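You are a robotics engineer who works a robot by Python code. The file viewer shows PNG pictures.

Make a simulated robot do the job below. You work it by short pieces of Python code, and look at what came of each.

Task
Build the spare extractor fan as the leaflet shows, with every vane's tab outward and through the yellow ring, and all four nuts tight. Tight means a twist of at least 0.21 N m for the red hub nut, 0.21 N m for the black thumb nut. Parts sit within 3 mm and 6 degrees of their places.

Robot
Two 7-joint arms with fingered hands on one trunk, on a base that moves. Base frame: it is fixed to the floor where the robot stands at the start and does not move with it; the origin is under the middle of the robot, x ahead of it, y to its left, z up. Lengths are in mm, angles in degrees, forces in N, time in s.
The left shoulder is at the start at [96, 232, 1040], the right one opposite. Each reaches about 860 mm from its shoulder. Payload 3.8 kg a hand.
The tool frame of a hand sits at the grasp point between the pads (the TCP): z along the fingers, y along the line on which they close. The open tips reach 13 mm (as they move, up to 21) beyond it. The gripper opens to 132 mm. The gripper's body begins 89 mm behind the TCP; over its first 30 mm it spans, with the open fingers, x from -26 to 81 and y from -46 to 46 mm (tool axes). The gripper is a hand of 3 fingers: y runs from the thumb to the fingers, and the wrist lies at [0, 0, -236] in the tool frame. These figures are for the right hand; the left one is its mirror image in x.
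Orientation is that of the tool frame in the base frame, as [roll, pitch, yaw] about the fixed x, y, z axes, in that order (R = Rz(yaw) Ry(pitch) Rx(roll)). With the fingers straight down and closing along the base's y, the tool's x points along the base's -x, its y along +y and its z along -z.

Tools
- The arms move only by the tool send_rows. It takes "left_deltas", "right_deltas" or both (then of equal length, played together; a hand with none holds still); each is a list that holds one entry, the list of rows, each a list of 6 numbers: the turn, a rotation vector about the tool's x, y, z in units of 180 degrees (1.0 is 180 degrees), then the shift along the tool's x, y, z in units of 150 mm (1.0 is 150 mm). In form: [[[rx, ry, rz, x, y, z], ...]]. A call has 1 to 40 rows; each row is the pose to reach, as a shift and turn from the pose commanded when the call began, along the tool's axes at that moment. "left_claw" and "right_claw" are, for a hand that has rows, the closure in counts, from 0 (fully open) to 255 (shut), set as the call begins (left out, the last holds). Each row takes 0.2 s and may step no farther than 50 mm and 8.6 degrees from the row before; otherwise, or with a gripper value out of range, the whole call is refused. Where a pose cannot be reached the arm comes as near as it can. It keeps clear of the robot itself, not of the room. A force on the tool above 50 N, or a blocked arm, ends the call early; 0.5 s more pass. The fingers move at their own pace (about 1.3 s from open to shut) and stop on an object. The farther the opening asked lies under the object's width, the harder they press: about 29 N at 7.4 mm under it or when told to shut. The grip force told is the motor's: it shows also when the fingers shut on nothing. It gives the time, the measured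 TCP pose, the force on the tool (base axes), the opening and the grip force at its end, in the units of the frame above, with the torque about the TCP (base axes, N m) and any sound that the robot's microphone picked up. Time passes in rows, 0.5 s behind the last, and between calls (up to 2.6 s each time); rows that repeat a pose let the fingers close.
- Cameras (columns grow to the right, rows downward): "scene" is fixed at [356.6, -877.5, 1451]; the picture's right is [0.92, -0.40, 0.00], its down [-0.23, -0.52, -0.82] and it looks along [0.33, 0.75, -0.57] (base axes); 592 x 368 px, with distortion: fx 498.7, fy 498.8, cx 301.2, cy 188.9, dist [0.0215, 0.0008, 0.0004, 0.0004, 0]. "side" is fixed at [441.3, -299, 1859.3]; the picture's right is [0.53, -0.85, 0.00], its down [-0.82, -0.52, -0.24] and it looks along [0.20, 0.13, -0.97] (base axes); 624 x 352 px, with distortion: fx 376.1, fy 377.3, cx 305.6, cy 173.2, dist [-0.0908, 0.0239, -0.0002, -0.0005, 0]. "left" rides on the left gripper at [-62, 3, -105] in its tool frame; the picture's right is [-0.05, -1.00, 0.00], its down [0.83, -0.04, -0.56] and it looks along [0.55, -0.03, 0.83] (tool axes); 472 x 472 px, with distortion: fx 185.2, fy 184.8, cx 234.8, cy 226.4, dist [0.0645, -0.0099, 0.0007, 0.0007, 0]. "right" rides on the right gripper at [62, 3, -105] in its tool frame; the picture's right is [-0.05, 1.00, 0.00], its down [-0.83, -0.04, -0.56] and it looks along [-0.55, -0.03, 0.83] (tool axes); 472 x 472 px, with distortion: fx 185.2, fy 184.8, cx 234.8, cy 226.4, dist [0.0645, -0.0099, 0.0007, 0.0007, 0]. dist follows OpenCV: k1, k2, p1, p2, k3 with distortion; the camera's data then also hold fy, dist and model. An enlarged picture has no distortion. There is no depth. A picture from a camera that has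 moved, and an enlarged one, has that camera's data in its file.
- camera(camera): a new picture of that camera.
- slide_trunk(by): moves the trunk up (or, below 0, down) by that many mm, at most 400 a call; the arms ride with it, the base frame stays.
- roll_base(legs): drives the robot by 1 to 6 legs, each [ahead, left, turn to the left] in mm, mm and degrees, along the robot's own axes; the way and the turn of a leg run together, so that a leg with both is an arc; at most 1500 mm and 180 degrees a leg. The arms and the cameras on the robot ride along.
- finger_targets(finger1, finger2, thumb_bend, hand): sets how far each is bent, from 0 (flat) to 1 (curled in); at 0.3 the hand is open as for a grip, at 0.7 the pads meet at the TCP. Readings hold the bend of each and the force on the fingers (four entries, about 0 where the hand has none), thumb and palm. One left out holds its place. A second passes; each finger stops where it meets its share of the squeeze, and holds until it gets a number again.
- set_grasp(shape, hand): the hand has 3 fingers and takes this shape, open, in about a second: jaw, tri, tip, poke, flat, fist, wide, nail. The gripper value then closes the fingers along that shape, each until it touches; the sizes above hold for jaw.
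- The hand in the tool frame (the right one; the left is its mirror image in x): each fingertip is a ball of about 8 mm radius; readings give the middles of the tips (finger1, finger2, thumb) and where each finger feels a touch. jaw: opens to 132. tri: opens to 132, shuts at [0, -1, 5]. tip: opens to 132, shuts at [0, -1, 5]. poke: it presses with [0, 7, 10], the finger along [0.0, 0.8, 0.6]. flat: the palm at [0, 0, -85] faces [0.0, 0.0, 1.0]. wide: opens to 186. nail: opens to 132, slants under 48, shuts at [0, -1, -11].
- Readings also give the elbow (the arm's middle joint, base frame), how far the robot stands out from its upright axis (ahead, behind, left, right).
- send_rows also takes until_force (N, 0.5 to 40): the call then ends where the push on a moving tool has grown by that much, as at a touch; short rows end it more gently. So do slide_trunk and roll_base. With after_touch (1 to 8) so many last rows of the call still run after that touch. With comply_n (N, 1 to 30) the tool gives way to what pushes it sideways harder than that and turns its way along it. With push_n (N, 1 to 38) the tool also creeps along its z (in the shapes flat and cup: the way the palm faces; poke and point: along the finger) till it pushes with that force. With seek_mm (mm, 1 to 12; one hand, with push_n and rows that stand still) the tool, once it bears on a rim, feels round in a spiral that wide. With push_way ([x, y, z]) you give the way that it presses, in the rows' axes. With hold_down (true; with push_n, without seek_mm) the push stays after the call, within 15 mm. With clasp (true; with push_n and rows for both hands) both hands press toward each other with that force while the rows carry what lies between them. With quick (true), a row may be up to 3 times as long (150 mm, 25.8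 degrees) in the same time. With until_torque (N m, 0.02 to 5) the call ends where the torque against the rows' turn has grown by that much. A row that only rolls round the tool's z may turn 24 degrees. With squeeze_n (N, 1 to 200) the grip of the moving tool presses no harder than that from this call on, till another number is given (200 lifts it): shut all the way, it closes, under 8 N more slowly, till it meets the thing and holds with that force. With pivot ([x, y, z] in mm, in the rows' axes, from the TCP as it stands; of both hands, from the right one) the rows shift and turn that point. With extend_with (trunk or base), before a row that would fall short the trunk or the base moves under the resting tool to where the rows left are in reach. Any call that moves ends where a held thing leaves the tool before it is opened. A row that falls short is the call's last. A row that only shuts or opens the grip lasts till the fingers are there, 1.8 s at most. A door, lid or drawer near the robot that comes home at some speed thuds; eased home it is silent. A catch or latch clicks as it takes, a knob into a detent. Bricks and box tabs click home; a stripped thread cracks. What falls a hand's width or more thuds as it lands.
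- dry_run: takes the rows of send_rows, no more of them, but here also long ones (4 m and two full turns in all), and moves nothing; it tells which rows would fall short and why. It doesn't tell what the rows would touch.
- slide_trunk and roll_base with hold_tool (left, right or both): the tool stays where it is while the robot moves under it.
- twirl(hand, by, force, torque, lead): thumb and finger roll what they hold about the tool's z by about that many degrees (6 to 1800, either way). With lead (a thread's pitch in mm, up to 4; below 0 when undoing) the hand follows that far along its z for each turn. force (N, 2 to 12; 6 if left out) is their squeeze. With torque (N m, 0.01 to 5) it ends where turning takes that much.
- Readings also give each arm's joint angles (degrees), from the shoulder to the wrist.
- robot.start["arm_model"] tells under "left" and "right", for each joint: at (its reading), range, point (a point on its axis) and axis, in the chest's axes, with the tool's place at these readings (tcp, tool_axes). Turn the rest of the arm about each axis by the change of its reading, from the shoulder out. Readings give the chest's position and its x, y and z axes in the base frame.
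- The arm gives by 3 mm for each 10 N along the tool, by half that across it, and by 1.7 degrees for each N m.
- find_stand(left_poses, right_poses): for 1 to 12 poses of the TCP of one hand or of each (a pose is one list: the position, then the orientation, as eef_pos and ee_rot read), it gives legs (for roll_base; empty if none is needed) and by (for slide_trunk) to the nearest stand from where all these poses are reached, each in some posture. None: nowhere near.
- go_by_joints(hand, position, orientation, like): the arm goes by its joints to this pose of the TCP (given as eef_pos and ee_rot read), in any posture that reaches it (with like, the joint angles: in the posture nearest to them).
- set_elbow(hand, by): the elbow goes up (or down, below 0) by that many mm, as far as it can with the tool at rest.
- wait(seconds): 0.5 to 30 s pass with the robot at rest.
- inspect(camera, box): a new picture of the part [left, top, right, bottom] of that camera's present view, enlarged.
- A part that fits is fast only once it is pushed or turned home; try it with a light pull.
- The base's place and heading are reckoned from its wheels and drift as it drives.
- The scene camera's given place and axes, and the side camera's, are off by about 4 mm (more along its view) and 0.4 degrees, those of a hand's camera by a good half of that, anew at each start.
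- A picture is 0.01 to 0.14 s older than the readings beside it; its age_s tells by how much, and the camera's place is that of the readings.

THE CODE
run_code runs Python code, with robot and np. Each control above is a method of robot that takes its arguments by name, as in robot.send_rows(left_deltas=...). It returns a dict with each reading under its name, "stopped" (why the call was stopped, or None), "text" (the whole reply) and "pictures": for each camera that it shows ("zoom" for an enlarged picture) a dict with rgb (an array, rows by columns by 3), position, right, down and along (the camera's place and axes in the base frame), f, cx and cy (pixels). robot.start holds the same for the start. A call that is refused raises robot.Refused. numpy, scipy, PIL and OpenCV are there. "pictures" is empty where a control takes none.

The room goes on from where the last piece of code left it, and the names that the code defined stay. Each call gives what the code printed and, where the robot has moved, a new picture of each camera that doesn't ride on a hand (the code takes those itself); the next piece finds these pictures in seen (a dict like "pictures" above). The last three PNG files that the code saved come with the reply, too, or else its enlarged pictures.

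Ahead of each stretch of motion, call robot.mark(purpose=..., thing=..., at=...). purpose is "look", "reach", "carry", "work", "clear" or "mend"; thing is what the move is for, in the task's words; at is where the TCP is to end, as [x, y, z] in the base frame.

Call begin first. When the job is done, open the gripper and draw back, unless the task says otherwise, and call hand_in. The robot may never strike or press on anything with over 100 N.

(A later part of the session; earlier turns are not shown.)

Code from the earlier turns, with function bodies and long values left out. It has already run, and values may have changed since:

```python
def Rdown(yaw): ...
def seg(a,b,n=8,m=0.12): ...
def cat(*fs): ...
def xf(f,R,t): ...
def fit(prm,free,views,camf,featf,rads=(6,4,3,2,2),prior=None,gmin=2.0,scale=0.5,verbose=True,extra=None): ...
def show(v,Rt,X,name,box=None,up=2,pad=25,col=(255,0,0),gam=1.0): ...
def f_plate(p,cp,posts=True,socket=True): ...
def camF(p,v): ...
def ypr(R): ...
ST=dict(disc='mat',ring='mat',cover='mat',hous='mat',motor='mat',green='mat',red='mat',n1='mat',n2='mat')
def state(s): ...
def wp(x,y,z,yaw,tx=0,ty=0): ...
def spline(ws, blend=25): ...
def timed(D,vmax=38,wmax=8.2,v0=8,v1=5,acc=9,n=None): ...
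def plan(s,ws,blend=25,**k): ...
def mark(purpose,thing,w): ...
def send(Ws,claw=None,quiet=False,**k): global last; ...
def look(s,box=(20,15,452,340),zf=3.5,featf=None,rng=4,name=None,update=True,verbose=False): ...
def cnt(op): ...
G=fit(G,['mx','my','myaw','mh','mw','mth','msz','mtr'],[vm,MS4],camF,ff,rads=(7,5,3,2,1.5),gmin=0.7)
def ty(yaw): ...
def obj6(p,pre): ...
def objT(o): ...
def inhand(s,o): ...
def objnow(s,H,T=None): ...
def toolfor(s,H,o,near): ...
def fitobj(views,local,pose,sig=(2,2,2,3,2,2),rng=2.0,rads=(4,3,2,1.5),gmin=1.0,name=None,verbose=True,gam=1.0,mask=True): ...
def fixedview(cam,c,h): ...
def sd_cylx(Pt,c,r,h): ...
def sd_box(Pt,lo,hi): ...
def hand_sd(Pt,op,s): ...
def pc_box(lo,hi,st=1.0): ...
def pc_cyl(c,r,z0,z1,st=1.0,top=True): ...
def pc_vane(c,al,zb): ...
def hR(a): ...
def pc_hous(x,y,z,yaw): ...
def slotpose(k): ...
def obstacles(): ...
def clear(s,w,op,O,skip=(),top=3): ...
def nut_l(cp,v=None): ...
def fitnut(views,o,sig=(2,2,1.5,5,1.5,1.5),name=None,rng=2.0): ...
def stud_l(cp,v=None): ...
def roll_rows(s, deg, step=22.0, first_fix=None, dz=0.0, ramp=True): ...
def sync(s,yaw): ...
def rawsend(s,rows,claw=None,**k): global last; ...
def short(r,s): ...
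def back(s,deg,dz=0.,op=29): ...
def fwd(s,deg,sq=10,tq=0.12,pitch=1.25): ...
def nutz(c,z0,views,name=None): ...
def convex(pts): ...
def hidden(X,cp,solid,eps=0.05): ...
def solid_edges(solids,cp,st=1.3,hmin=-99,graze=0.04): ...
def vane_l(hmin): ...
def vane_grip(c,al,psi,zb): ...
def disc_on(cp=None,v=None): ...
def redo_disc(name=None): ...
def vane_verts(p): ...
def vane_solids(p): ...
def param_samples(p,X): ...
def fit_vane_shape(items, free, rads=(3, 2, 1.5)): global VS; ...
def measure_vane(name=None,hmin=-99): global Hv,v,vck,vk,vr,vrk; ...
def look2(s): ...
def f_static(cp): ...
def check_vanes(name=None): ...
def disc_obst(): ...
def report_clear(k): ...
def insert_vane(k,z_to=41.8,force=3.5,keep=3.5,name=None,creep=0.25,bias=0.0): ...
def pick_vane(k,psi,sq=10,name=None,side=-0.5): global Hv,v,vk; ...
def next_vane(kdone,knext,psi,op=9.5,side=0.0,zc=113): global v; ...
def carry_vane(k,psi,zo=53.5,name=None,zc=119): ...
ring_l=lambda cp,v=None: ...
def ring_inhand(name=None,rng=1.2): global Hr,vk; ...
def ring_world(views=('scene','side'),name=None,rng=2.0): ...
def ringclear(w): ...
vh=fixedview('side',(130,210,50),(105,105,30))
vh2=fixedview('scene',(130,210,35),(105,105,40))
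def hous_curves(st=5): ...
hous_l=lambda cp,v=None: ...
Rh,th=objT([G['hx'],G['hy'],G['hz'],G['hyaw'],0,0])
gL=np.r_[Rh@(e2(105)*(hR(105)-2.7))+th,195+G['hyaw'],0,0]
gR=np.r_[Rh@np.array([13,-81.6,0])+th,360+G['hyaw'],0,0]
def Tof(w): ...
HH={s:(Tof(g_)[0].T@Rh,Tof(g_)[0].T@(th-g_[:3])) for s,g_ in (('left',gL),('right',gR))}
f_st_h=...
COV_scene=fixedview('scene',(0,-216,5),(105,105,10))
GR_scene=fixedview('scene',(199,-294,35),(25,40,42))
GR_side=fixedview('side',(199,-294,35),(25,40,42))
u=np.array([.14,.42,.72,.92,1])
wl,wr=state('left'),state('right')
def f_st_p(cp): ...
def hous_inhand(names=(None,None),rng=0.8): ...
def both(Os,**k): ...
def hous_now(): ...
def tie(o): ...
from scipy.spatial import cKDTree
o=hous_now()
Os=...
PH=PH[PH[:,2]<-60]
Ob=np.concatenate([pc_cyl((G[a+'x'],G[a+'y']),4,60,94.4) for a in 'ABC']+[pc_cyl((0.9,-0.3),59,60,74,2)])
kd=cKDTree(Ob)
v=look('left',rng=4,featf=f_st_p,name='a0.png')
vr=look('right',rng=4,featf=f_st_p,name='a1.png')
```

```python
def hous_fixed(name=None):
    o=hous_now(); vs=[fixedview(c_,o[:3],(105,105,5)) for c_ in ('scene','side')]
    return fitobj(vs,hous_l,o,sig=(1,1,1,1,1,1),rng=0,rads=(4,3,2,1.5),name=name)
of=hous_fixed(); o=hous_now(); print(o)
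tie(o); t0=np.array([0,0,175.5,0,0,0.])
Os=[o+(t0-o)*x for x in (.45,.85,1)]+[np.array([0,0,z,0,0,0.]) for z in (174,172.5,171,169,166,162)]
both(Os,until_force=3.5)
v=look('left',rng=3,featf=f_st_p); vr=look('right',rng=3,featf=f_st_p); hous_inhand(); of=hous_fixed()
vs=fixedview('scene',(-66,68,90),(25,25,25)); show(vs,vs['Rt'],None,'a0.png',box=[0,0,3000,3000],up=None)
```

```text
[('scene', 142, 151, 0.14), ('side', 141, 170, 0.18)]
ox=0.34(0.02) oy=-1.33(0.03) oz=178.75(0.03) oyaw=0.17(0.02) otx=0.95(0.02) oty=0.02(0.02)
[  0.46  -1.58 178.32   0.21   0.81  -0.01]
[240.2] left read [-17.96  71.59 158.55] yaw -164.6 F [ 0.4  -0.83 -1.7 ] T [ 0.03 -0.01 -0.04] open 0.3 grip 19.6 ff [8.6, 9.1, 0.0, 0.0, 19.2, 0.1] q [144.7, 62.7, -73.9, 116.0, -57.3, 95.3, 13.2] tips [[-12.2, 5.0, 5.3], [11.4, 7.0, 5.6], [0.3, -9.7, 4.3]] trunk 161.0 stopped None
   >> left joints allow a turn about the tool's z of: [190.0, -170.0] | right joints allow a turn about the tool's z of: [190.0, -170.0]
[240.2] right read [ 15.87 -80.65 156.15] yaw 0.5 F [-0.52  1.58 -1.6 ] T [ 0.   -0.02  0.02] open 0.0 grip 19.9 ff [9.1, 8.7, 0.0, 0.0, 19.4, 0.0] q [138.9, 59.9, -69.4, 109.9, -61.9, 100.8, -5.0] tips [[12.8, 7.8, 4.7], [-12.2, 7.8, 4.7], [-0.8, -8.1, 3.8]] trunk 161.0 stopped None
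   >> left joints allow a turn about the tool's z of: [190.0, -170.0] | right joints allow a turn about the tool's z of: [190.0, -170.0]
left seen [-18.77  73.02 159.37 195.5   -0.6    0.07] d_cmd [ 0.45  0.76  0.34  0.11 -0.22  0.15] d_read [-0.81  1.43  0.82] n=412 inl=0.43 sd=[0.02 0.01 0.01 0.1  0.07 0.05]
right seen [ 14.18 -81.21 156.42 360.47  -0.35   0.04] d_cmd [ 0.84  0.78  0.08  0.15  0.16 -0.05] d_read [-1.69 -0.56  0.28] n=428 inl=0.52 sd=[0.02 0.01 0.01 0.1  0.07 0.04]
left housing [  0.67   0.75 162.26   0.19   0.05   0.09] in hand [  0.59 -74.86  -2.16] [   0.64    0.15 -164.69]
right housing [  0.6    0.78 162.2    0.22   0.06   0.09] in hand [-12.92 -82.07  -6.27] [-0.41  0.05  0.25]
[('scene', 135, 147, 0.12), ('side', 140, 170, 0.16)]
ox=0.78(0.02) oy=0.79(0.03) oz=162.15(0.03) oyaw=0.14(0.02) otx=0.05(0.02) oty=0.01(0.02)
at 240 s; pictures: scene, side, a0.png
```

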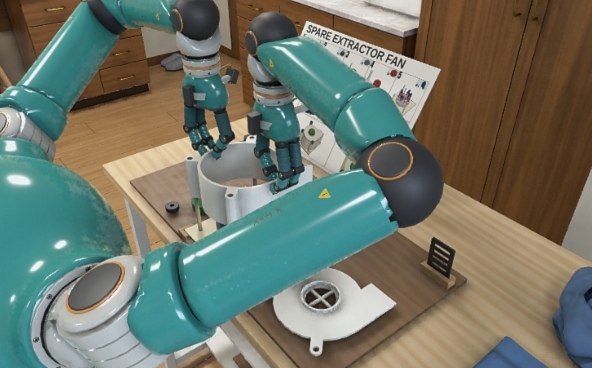

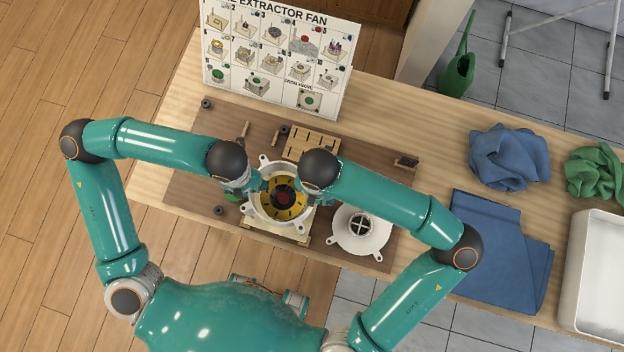

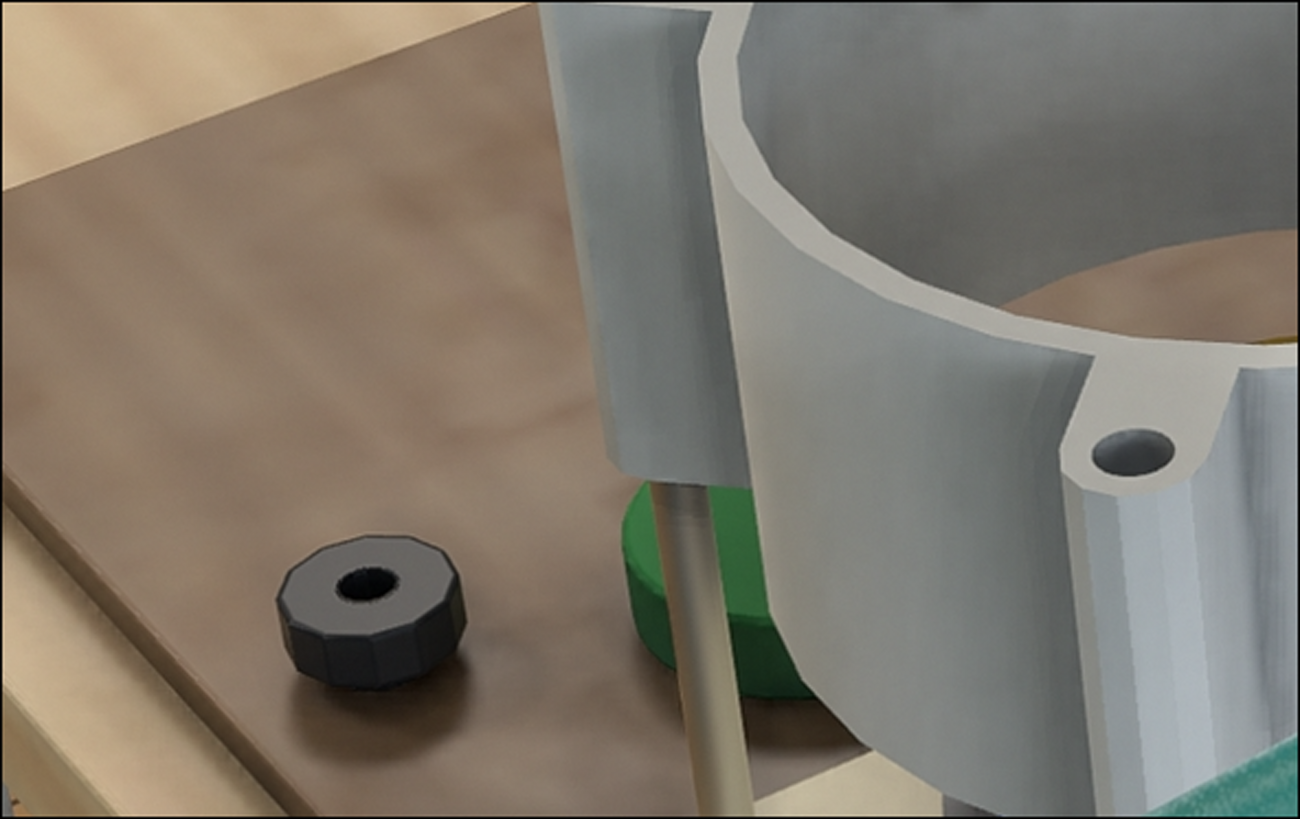

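```python
o=hous_now(); tie(o)
zs=np.r_[159,np.arange(154,94,-5.),92,90.2]; t0=np.array([0.1,0.15,0,0.03,0,0])
Os=[np.r_[(o+(t0-o)*min(1,(i+1)/3))[:2],z,(o+(t0-o)*min(1,(i+1)/3))[3:]] for i,z in enumerate(zs)]
both(Os,until_force=6)
v=look('left',rng=3); vr=look('right',rng=3); hous_inhand(('a0.png','a1.png')); of=hous_fixed()
```

```text
[243.7] left read [-17.99  72.63  86.35] yaw -165.1 F [-0.63 -2.42 -2.  ] T [ 0.02  0.04 -0.04] open 0.3 grip 20.2 ff [8.4, 8.9, 0.0, 0.0, 19.8, 0.1] q [138.2, 62.4, -78.0, 123.3, -65.4, 87.6, 15.6] tips [[-12.2, 5.0, 5.3], [12.2, 5.3, 5.0], [0.3, -9.7, 4.3]] trunk 161.0 stopped None
   >> left joints allow a turn about the tool's z of: [190.0, -170.0] | right joints allow a turn about the tool's z of: [180.0, -170.0]
[243.7] right read [ 13.79 -79.9   83.55] yaw -0.1 F [-0.58  2.12 -1.  ] T [-0.01 -0.02 -0.03] open 0.0 grip 19.2 ff [8.8, 8.4, 0.0, 0.0, 19.6, 0.1] q [132.2, 60.6, -73.0, 117.4, -69.0, 93.3, -2.2] tips [[12.8, 7.8, 4.7], [-12.2, 7.8, 4.7], [0.0, -8.7, 4.8]] trunk 161.0 stopped None
   >> left joints allow a turn about the tool's z of: [190.0, -170.0] | right joints allow a turn about the tool's z of: [180.0, -170.0]
left seen [-19.31  72.49  87.19 194.92  -0.58   0.08] d_cmd [-0.23  0.04 -0.05 -0.41  0.08  0.1 ] d_read [-1.32 -0.14  0.84] n=214 inl=0.57 sd=[0.02 0.02 0.01 0.06 0.05 0.04]
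right seen [ 12.36 -82.21  84.27 360.    -0.33   0.04] d_cmd [-1.05 -0.33 -0.22 -0.29  0.07  0.08] d_read [-1.43 -2.31  0.73] n=238 inl=0.61 sd=[0.02 0.01 0.01 0.05 0.05 0.03]
left housing [-0.55 -0.01 90.07 -0.29  0.06  0.  ] in hand [  0.55 -74.91  -2.17] [   0.59    0.24 -164.79]
right housing [-0.53 -0.   90.   -0.28  0.07  0.02] in hand [-12.89 -82.17  -6.2 ] [-0.4  -0.01  0.29]
[('scene', 125, 151, 0.2), ('side', 143, 173, 0.25)]
ox=-0.56(0.02) oy=0.02(0.04) oz=90.14(0.04) oyaw=-0.23(0.02) otx=-0.08(0.02) oty=-0.00(0.03)
at 244 s; pictures: scene, side, a0.png, a1.png
```

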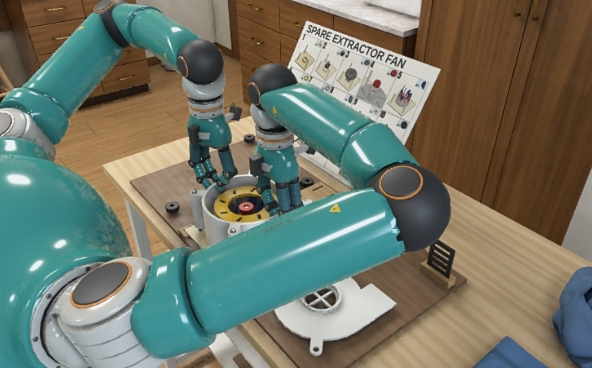

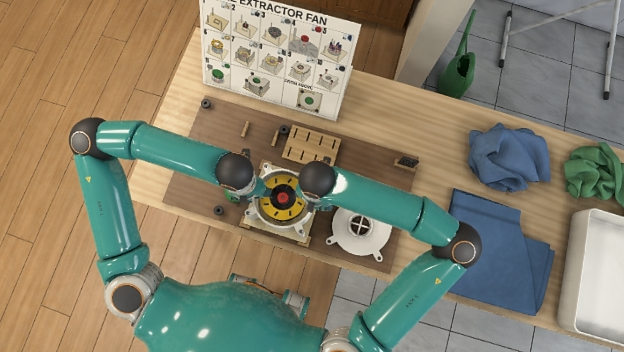

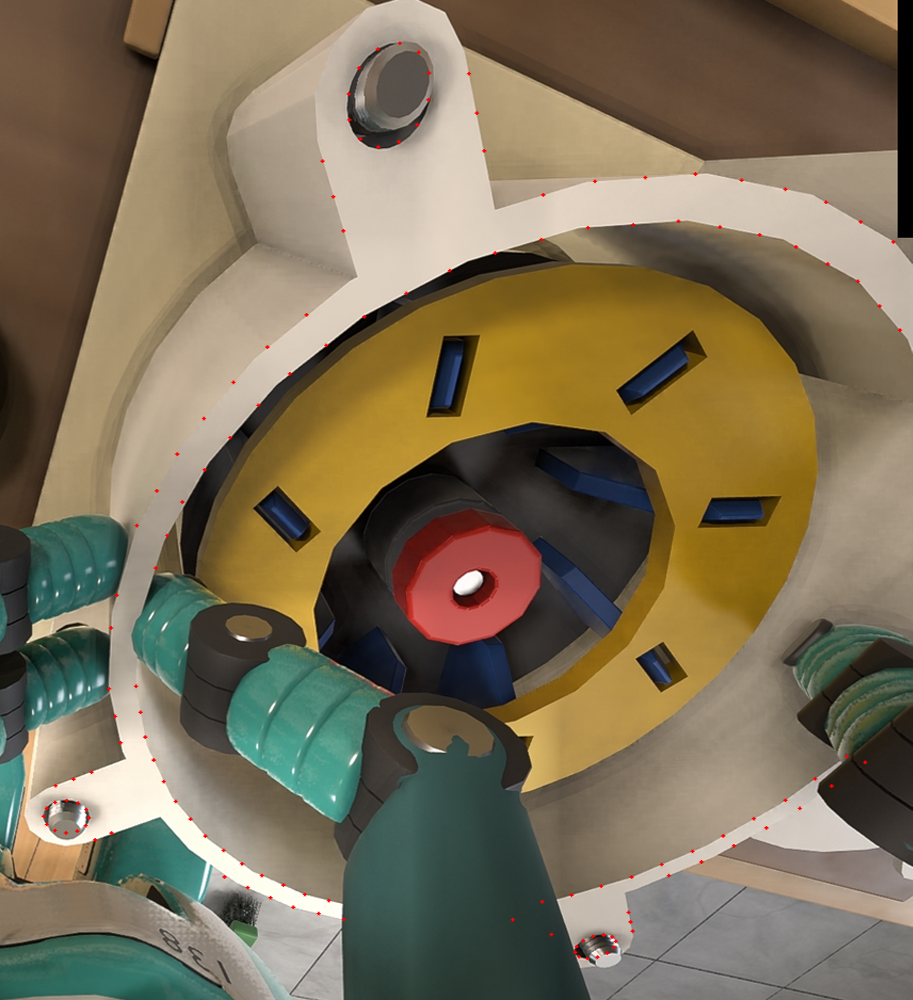

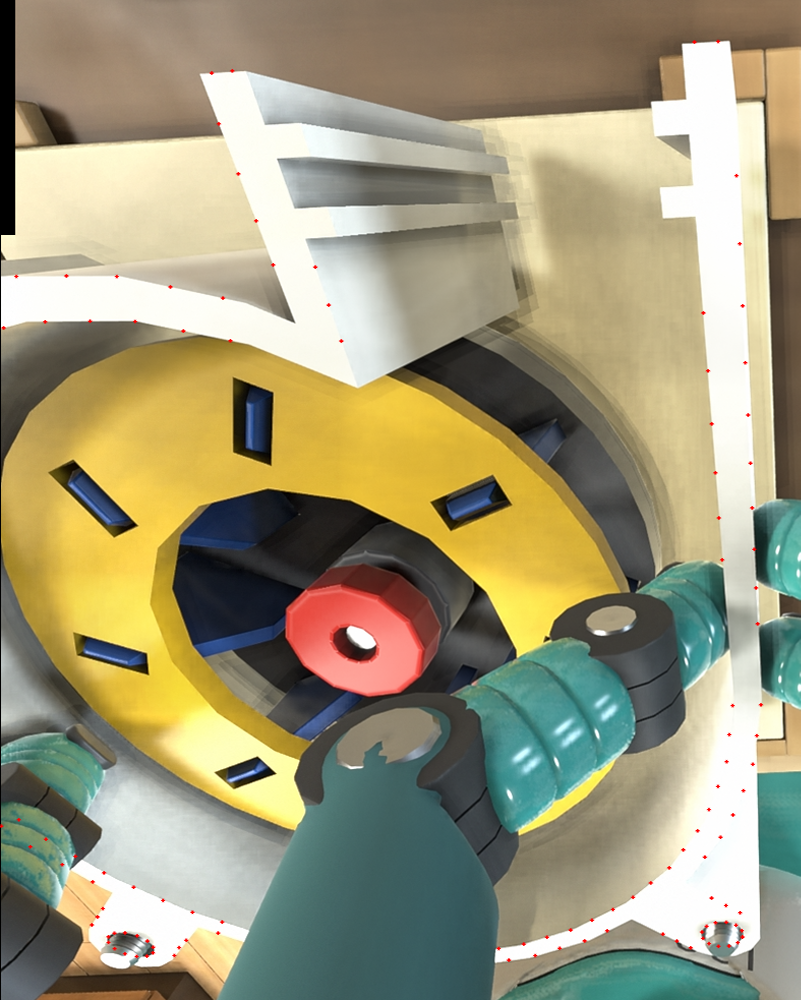

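```python
o=hous_now(); tie(o); wl=state('left')
WLp=np.vstack([[wl],plan('left',[wl+[0,0,14,0,0,0],np.r_[wl[:2],140,wl[3],0,0],wp(135,185,145,240)],blend=[1,32],v0=4,v1=6,acc=8)])
zs=[90,90,88.5,86,83.5,81.5,80.2]; WRp=np.array([toolfor('right',HH['right'],[o[0]*(1-i/6),0,z,o[3]*(1-i/6),0,0],360) for i,z in enumerate(zs)])
mark('carry','housing',WRp[-1]); print(len(WLp))
send({'left':WLp,'right':WRp},claw={'left':cnt(14)})
v=look('left',rng=4,name='a0.png'); vr=look('right',rng=3)
o=objnow('right',HH['right']); o=fitobj([v,vr,fixedview('side',o[:3],(105,105,5)),fixedview('scene',o[:3],(105,105,5))],hous_l,o,sig=(1,1,1,1,1,1),rng=0.8,name=[None,'a1.png',None,None])
```

```text
12
[246.4] left read [136.76 185.5  143.85] yaw -119.8 F [ 0.67 -0.59  0.2 ] T [ 0.03 -0.01 -0.03] open 13.8 grip 0.1 ff [0.0, 0.1, 0.1, 0.1, 0.0, 0.1] q [138.3, 68.8, -82.7, 90.5, -67.9, 99.4, 23.2] tips [[-12.4, 14.7, 4.9], [12.1, 15.1, 5.4], [-0.5, -15.9, 4.7]] trunk 161.0 stopped None
   >> left joints allow a turn about the tool's z of: [200.0, -150.0] | right joints allow a turn about the tool's z of: [180.0, -170.0]
[246.4] right read [ 14.89 -81.64  75.75] yaw 0.5 F [-0.5   0.44 -2.1 ] T [ 0.    0.01 -0.04] open 0.0 grip 20.3 ff [9.6, 9.0, 0.0, 0.1, 18.7, 0.0] q [131.0, 60.3, -73.6, 117.7, -70.4, 92.6, -2.5] tips [[12.8, 7.8, 4.7], [-12.2, 7.8, 4.7], [0.0, -8.7, 4.8]] trunk 161.0 stopped None
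   >> left joints allow a turn about the tool's z of: [200.0, -150.0] | right joints allow a turn about the tool's z of: [180.0, -170.0]
left seen [135.39 186.66 144.61 240.27  -0.45   0.02] d_cmd [ 0.39  1.66 -0.39  0.27 -0.45  0.02] d_read [-1.37  1.16  0.76] n=315 inl=0.70 sd=[0.02 0.02 0.01 0.14 0.12 0.09]
right seen [ 14.14 -81.41  75.46 360.52  -0.65  -0.03] d_cmd [ 0.82  0.73  0.93  0.23 -0.25 -0.05] d_read [-0.75  0.22 -0.29] n=233 inl=0.52 sd=[0.02 0.01 0.01 0.06 0.05 0.03]
[('left', 132, 144, 0.29), ('right', 60, 118, 0.72), ('side', 152, 188, 0.25), ('scene', 119, 138, 0.18)]
ox=0.60(0.01) oy=0.04(0.02) oz=79.37(0.02) oyaw=0.15(0.02) otx=-0.83(0.02) oty=-0.01(0.02)
at 246 s; pictures: scene, side, a0.png, a1.png
```

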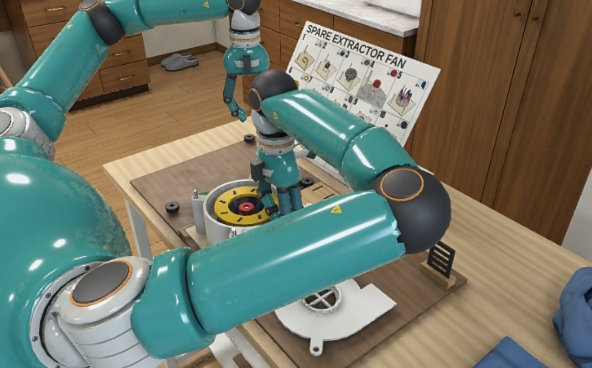

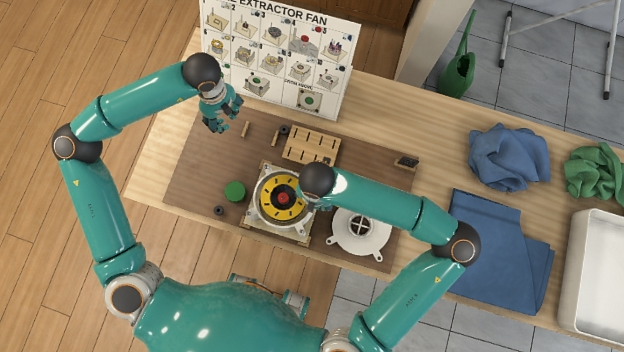

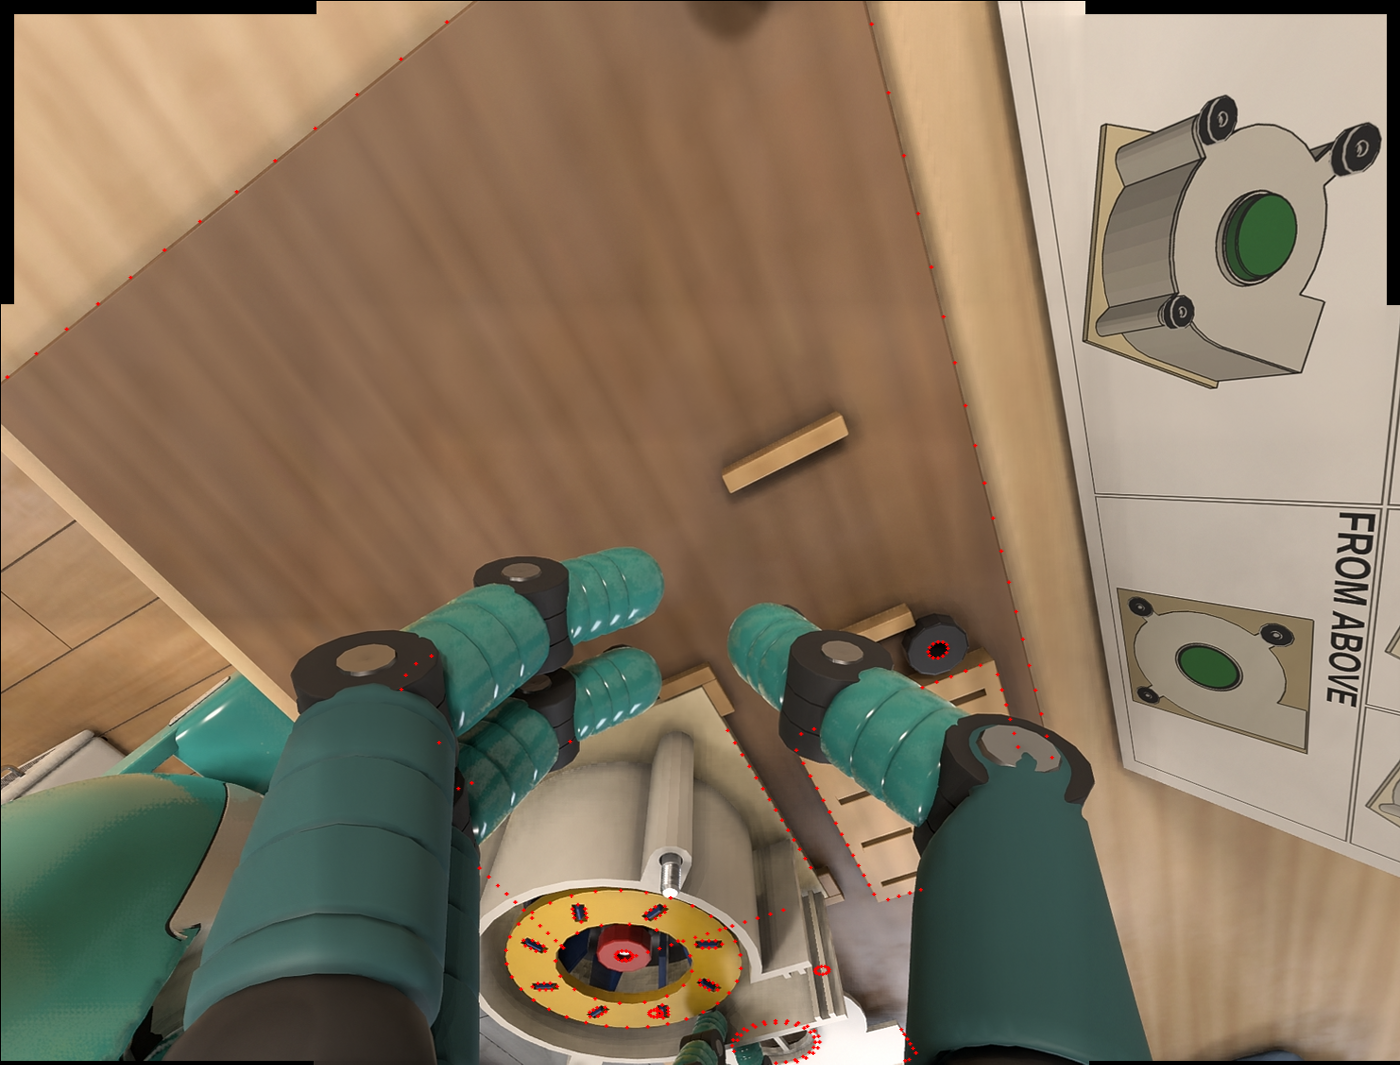

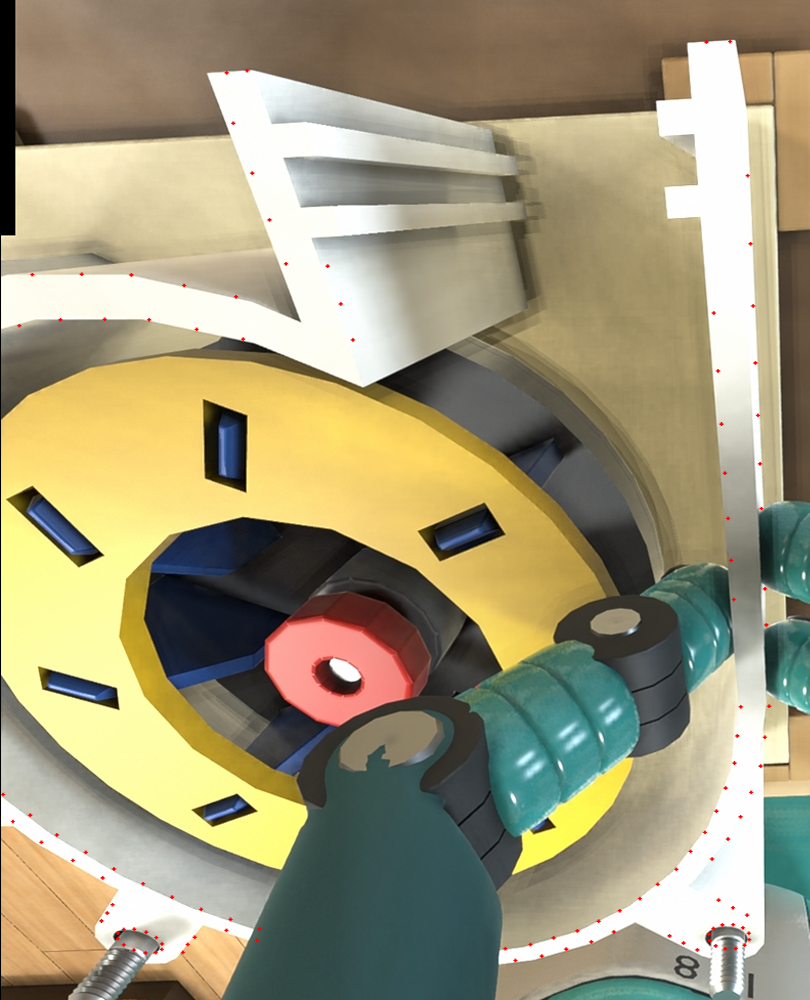

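```python
show(GR_scene,GR_scene['Rt'],None,'a0.png',box=[0,0,3000,3000],up=None,gam=0.6)
show(GR_side,GR_side['Rt'],None,'a1.png',box=[0,0,3000,3000],up=None,gam=0.6)
show(COV_scene,COV_scene['Rt'],None,'a2.png',box=[0,0,3000,3000],up=None,gam=1.0)
```

```text
at 246 s; pictures: a0.png, a1.png, a2.png
```

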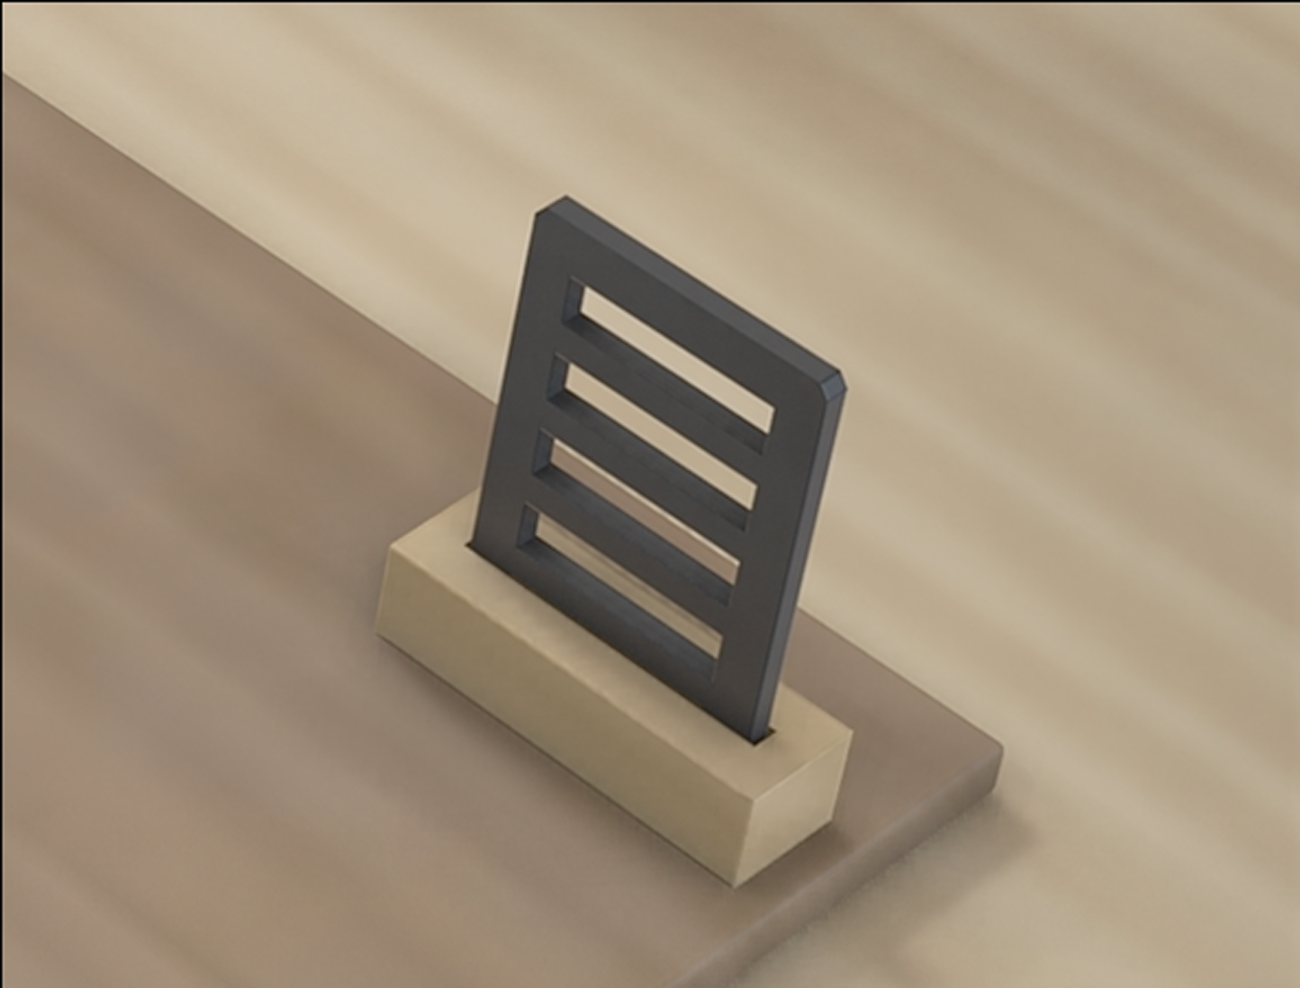

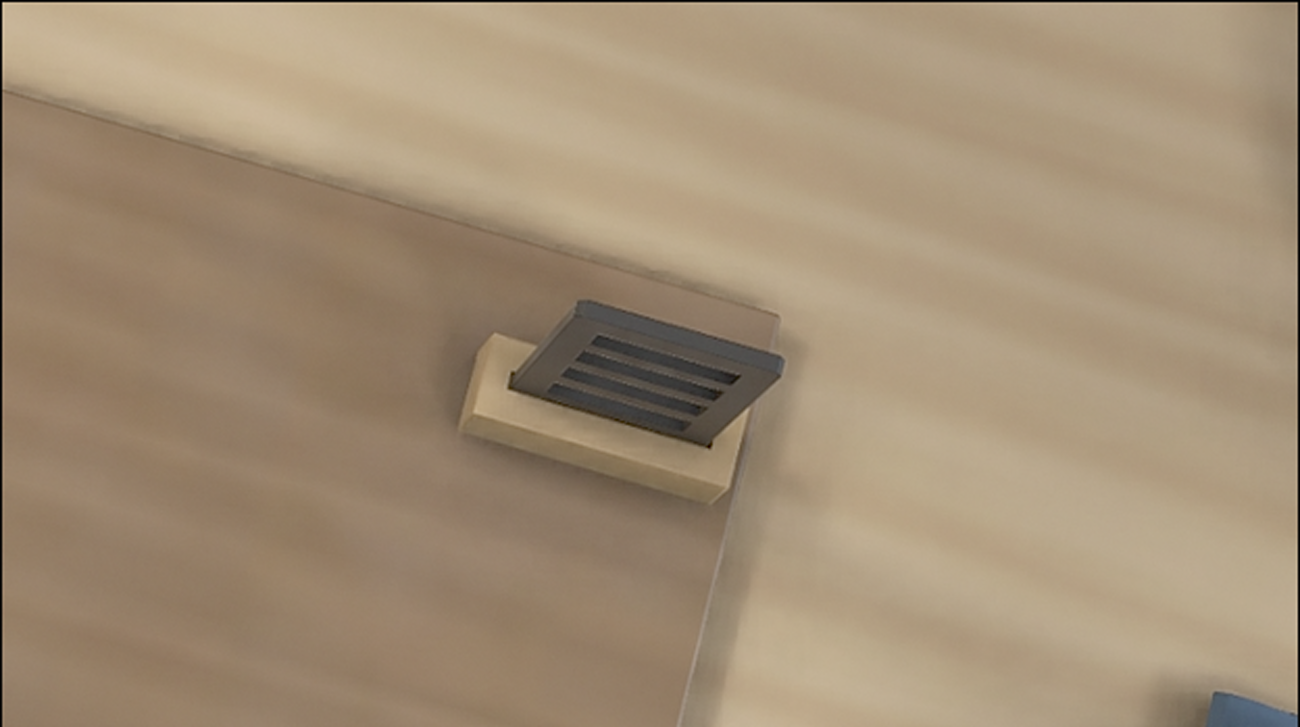

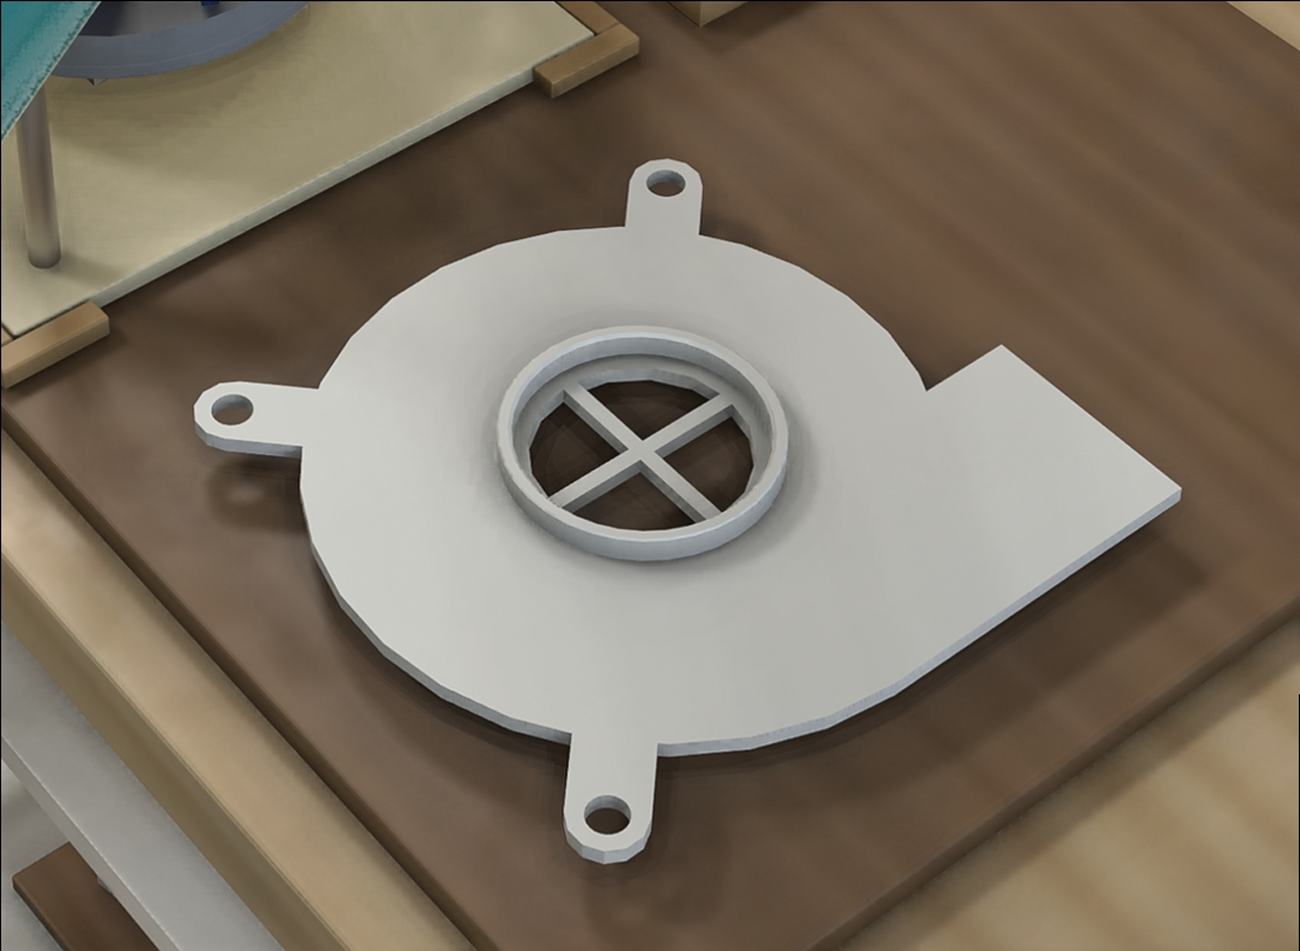

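```python
Q=dict(w=23.,t=2.,ch=2.,sw=16.,s0=9.5,sh=7.5,sp=14.,H=75.)
def grille_f(q,cp,zmin=-58,bottom=False):
    # local: x along the width, y through the thickness, z up, origin at the middle of the top
    sy=np.sign(cp[1]); sx=np.sign(cp[0]); w,t,ch=q['w'],q['t'],q['ch']; fs=[]; zb=-q['H']+ch if bottom else zmin
    front=abs(cp[1])>t+6
    for y in (t,-t): fs.append(seg([-w+ch+1,y,0],[w-ch-1,y,0],9))
    for x in (w-ch,-w+ch): fs.append(seg([x,-t+.8,0],[x,t-.8,0],2))
    if abs(cp[0])>w+6:
        for y in (t,-t): fs.append(seg([sx*w,y,-ch-2],[sx*w,y,zb+2],12))
        if bottom: fs.append(seg([sx*w,-t+.8,zb],[sx*w,t-.8,zb],2))
    elif front: fs.append(seg([sx*w,sy*t,-ch-2],[sx*w,sy*t,zb+2],12))
    if front:
        fs.append(seg([-sx*w,sy*t,-ch-2],[-sx*w,sy*t,zb+2],12))
        if bottom: fs.append(seg([-w+ch+1,sy*t,-q['H']],[w-ch-1,sy*t,-q['H']],9))
        if abs(cp[1])>0.25*abs(cp[2]):
            for k in range(4):
                z0=-q['s0']-k*q['sp']; z1=z0-q['sh']
                if z1<zb: continue
                fs.append(seg([-q['sw']+1,sy*t,z0],[q['sw']-1,sy*t,z0],6)); fs.append(seg([sx*q['sw'],sy*t,z0-1.5],[sx*q['sw'],sy*t,z1+2.5],2))
                if q.get('low'): fs.append(seg([-q['sw']+1,sy*t,z1],[q['sw']-1,sy*t,z1],6))
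    return cat(*fs)
p=dict(Q); p.update(ox=198.8,oy=-294.4,oz=69.8,oyaw=90.,otx=0.,oty=0.,low=1)
def Fq(p,v,cp):
    R,t=obj6(p,'o'); return xf(grille_f(p,R.T@(cp-t)),R,t)
p=fit(p,['ox','oy','oz','oyaw','otx','oty','w','t','ch','sw','s0','sh','sp'],[GR_scene,GR_side],camF,Fq,rads=(5,4,3,2,1.5),gmin=0.7,prior={'otx':(0,.3),'oty':(0,1.5),'ch':(2,.5)})
for k in Q: Q[k]=p[k]
oq=np.array([p[k] for k in ('ox','oy','oz','oyaw','otx','oty')])
show(GR_scene,GR_scene['Rt'],Fq(p,GR_scene,GR_scene['Rt'][1])[0],'a0.png',up=None,gam=0.5)
# ribs
def ribs_f(p):
    fs=[]
    for v0,v1 in ((-32,p['rv1']),(-79.1,p['rv2'])):
        for u in ('ru1','ru2','ru3','ru4'): fs.append(seg([p[u],v0+0.3*(v1-v0),0],[p[u],v0+0.85*(v1-v0),0],3))
        for a,b in (('ru1','ru2'),('ru3','ru4')): fs.append(seg([p[a]+.6,v1,0],[p[b]-.6,v1,0],2))
    return cat(*fs)
pr=dict(ru1=73.,ru2=76.1,ru3=80.9,ru4=84.,rv1=-36.,rv2=-75.)
pr=fit(pr,list(pr),[vh,vh2],camF,lambda p,v,cp:xf(ribs_f(p),Rh,th),rads=(4,3,2,1.5),gmin=1)
show(vh,vh['Rt'],xf(ribs_f(pr),Rh,th)[0],'a1.png',up=None)
```

```text
[('scene', 89, 100, 0.16), ('side', 92, 100, 0.2)]
ox=198.27(0.07) oy=-294.26(0.05) oz=70.34(0.09) oyaw=89.97(0.11) otx=0.04(0.08) oty=0.03(0.13) w=23.05(0.03) t=1.85(0.03) ch=1.54(0.10) sw=15.81(0.07) s0=7.97(0.10) sh=8.77(0.11) sp=15.08(0.06)
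[('side', 31, 32, 0.14), ('scene', 31, 32, 0.23)]
ru1=72.67(0.08) ru2=75.73(0.08) ru3=80.48(0.08) ru4=83.51(0.08) rv1=-36.13(0.15) rv2=-75.19(0.11)
at 246 s; pictures: a0.png, a1.png
```

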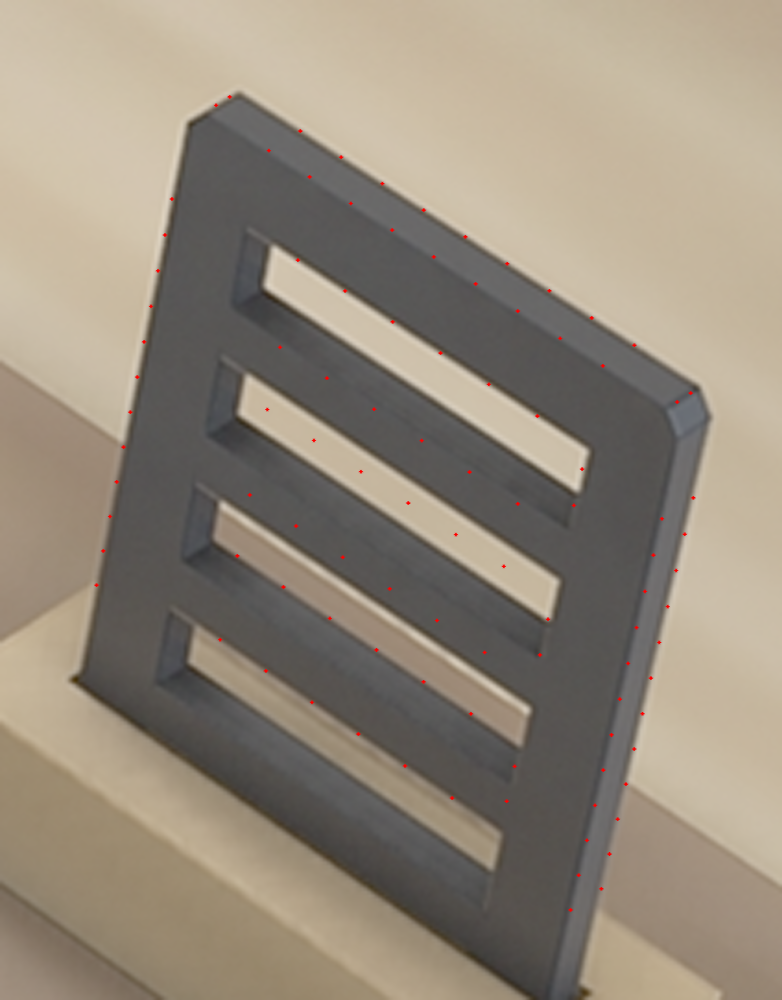

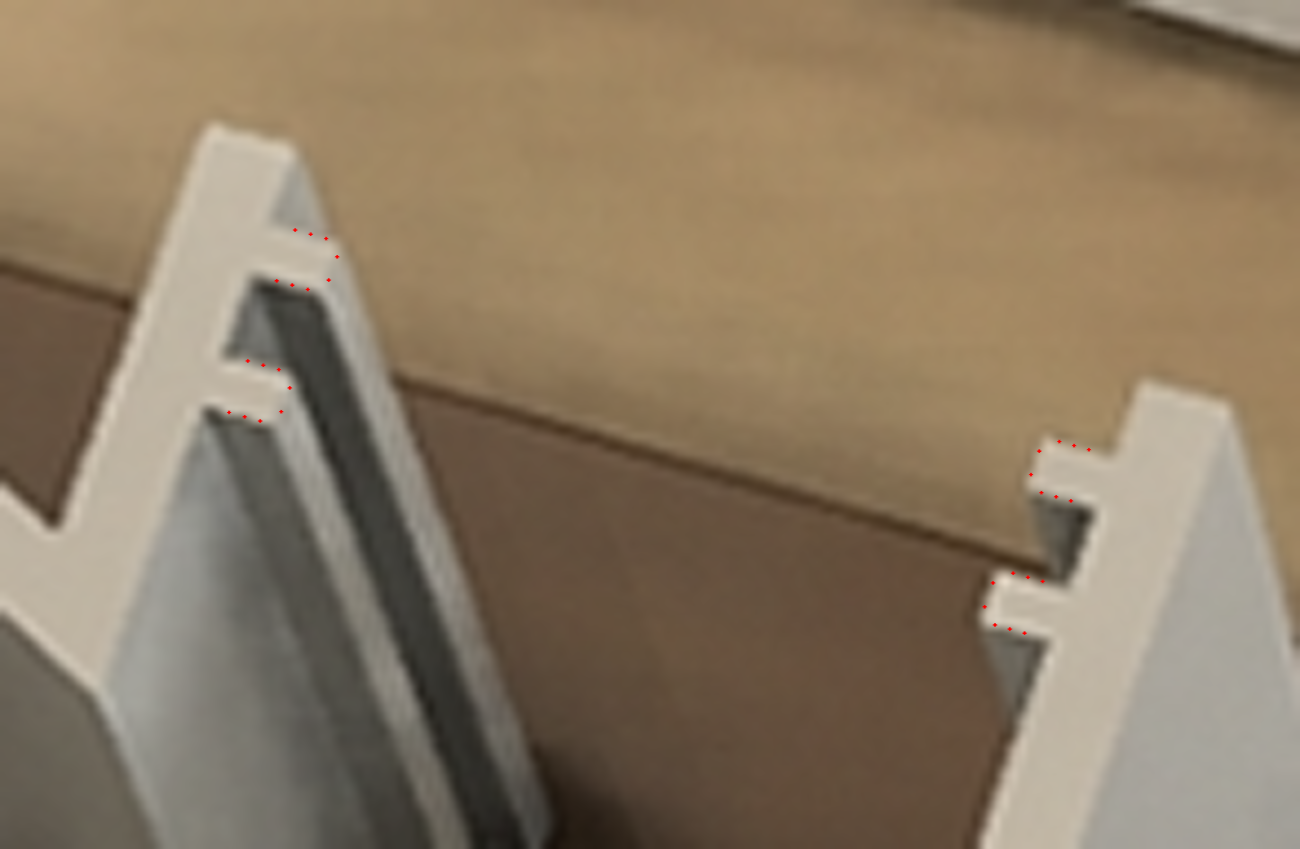

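```python
p.update(s0=8.,sh=7.,sp=13.)
p=fit(p,['ox','oy','oz','oyaw','otx','oty','w','t','ch','sw','s0','sh','sp'],[GR_scene,GR_side],camF,Fq,rads=(3,2,1.5),gmin=0.7,prior={'otx':(0,.3),'oty':(0,1.5),'ch':(2,.5)})
for k in Q: Q[k]=p[k]
oq=np.array([p[k] for k in ('ox','oy','oz','oyaw','otx','oty')])
gq=wp(oq[0],oq[1],oq[2]+0.2,270); gq[:3]+=0.6*ty(270)
mark('reach','grille',gq)
w0=state('right'); w1=w0.copy(); w1[:3]+=1.0*ty(w0[3])
W=np.vstack([[w1],plan('right',[w1+[0,0,14,0,0,0],np.r_[w1[:2],122,w1[3],0,0],np.r_[gq[:2],122,270,0,0],np.r_[gq[:2],93,270,0,0]],blend=[1,28,26],v0=4,v1=3,acc=9)])
send({'right':W},claw={'right':cnt(9.5)})
v=look('left',rng=2)
vs_=[v,fixedview('side',(0,0,78),(105,105,5)),fixedview('scene',(0,0,78),(105,105,5))]
oH=fitobj(vs_,hous_l,[0.5,0,78,0,0,0],sig=(1,1,1,1,1,1),rng=0.8,name=[None,'a1.png','a0.png'])
```

```text
[('scene', 114, 114, 0.18), ('side', 111, 114, 0.37)]
ox=198.24(0.07) oy=-294.31(0.05) oz=70.36(0.08) oyaw=89.95(0.12) otx=0.02(0.08) oty=0.26(0.13) w=23.05(0.03) t=1.89(0.03) ch=1.49(0.09) sw=15.89(0.06) s0=8.03(0.08) sh=8.19(0.07) sp=12.89(0.04)
[250.4] right read [ 198.84 -294.91   92.05] yaw -90.2 F [0.  0.  0.1] T [0.02 0.03 0.04] open 7.2 grip 0.0 ff [0.0, 0.0, 0.0, 0.0, 0.1, 0.0] q [129.9, 73.2, -83.6, 77.7, -74.9, 97.2, 34.3] tips [[11.5, 11.7, 4.6], [-12.0, 12.4, 5.2], [0.1, -13.7, 5.0]] trunk 161.0 stopped None
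   >> right joints allow a turn about the tool's z of: [140.0, -200.0]
left seen [134.74 185.77 145.   240.16  -0.37  -0.09] d_cmd [-0.65 -0.89  0.39 -0.11  0.08 -0.12] d_read [-0.92  1.33  1.15] n=325 inl=0.68 sd=[0.02 0.02 0.01 0.14 0.11 0.08]
[('left', 143, 149, 0.3), ('side', 180, 188, 0.21), ('scene', 185, 188, 0.16)]
ox=0.78(0.02) oy=-0.99(0.02) oz=78.26(0.02) oyaw=0.19(0.02) otx=0.05(0.02) oty=-0.04(0.02)
at 250 s; pictures: scene, side, a1.png, a0.png
```

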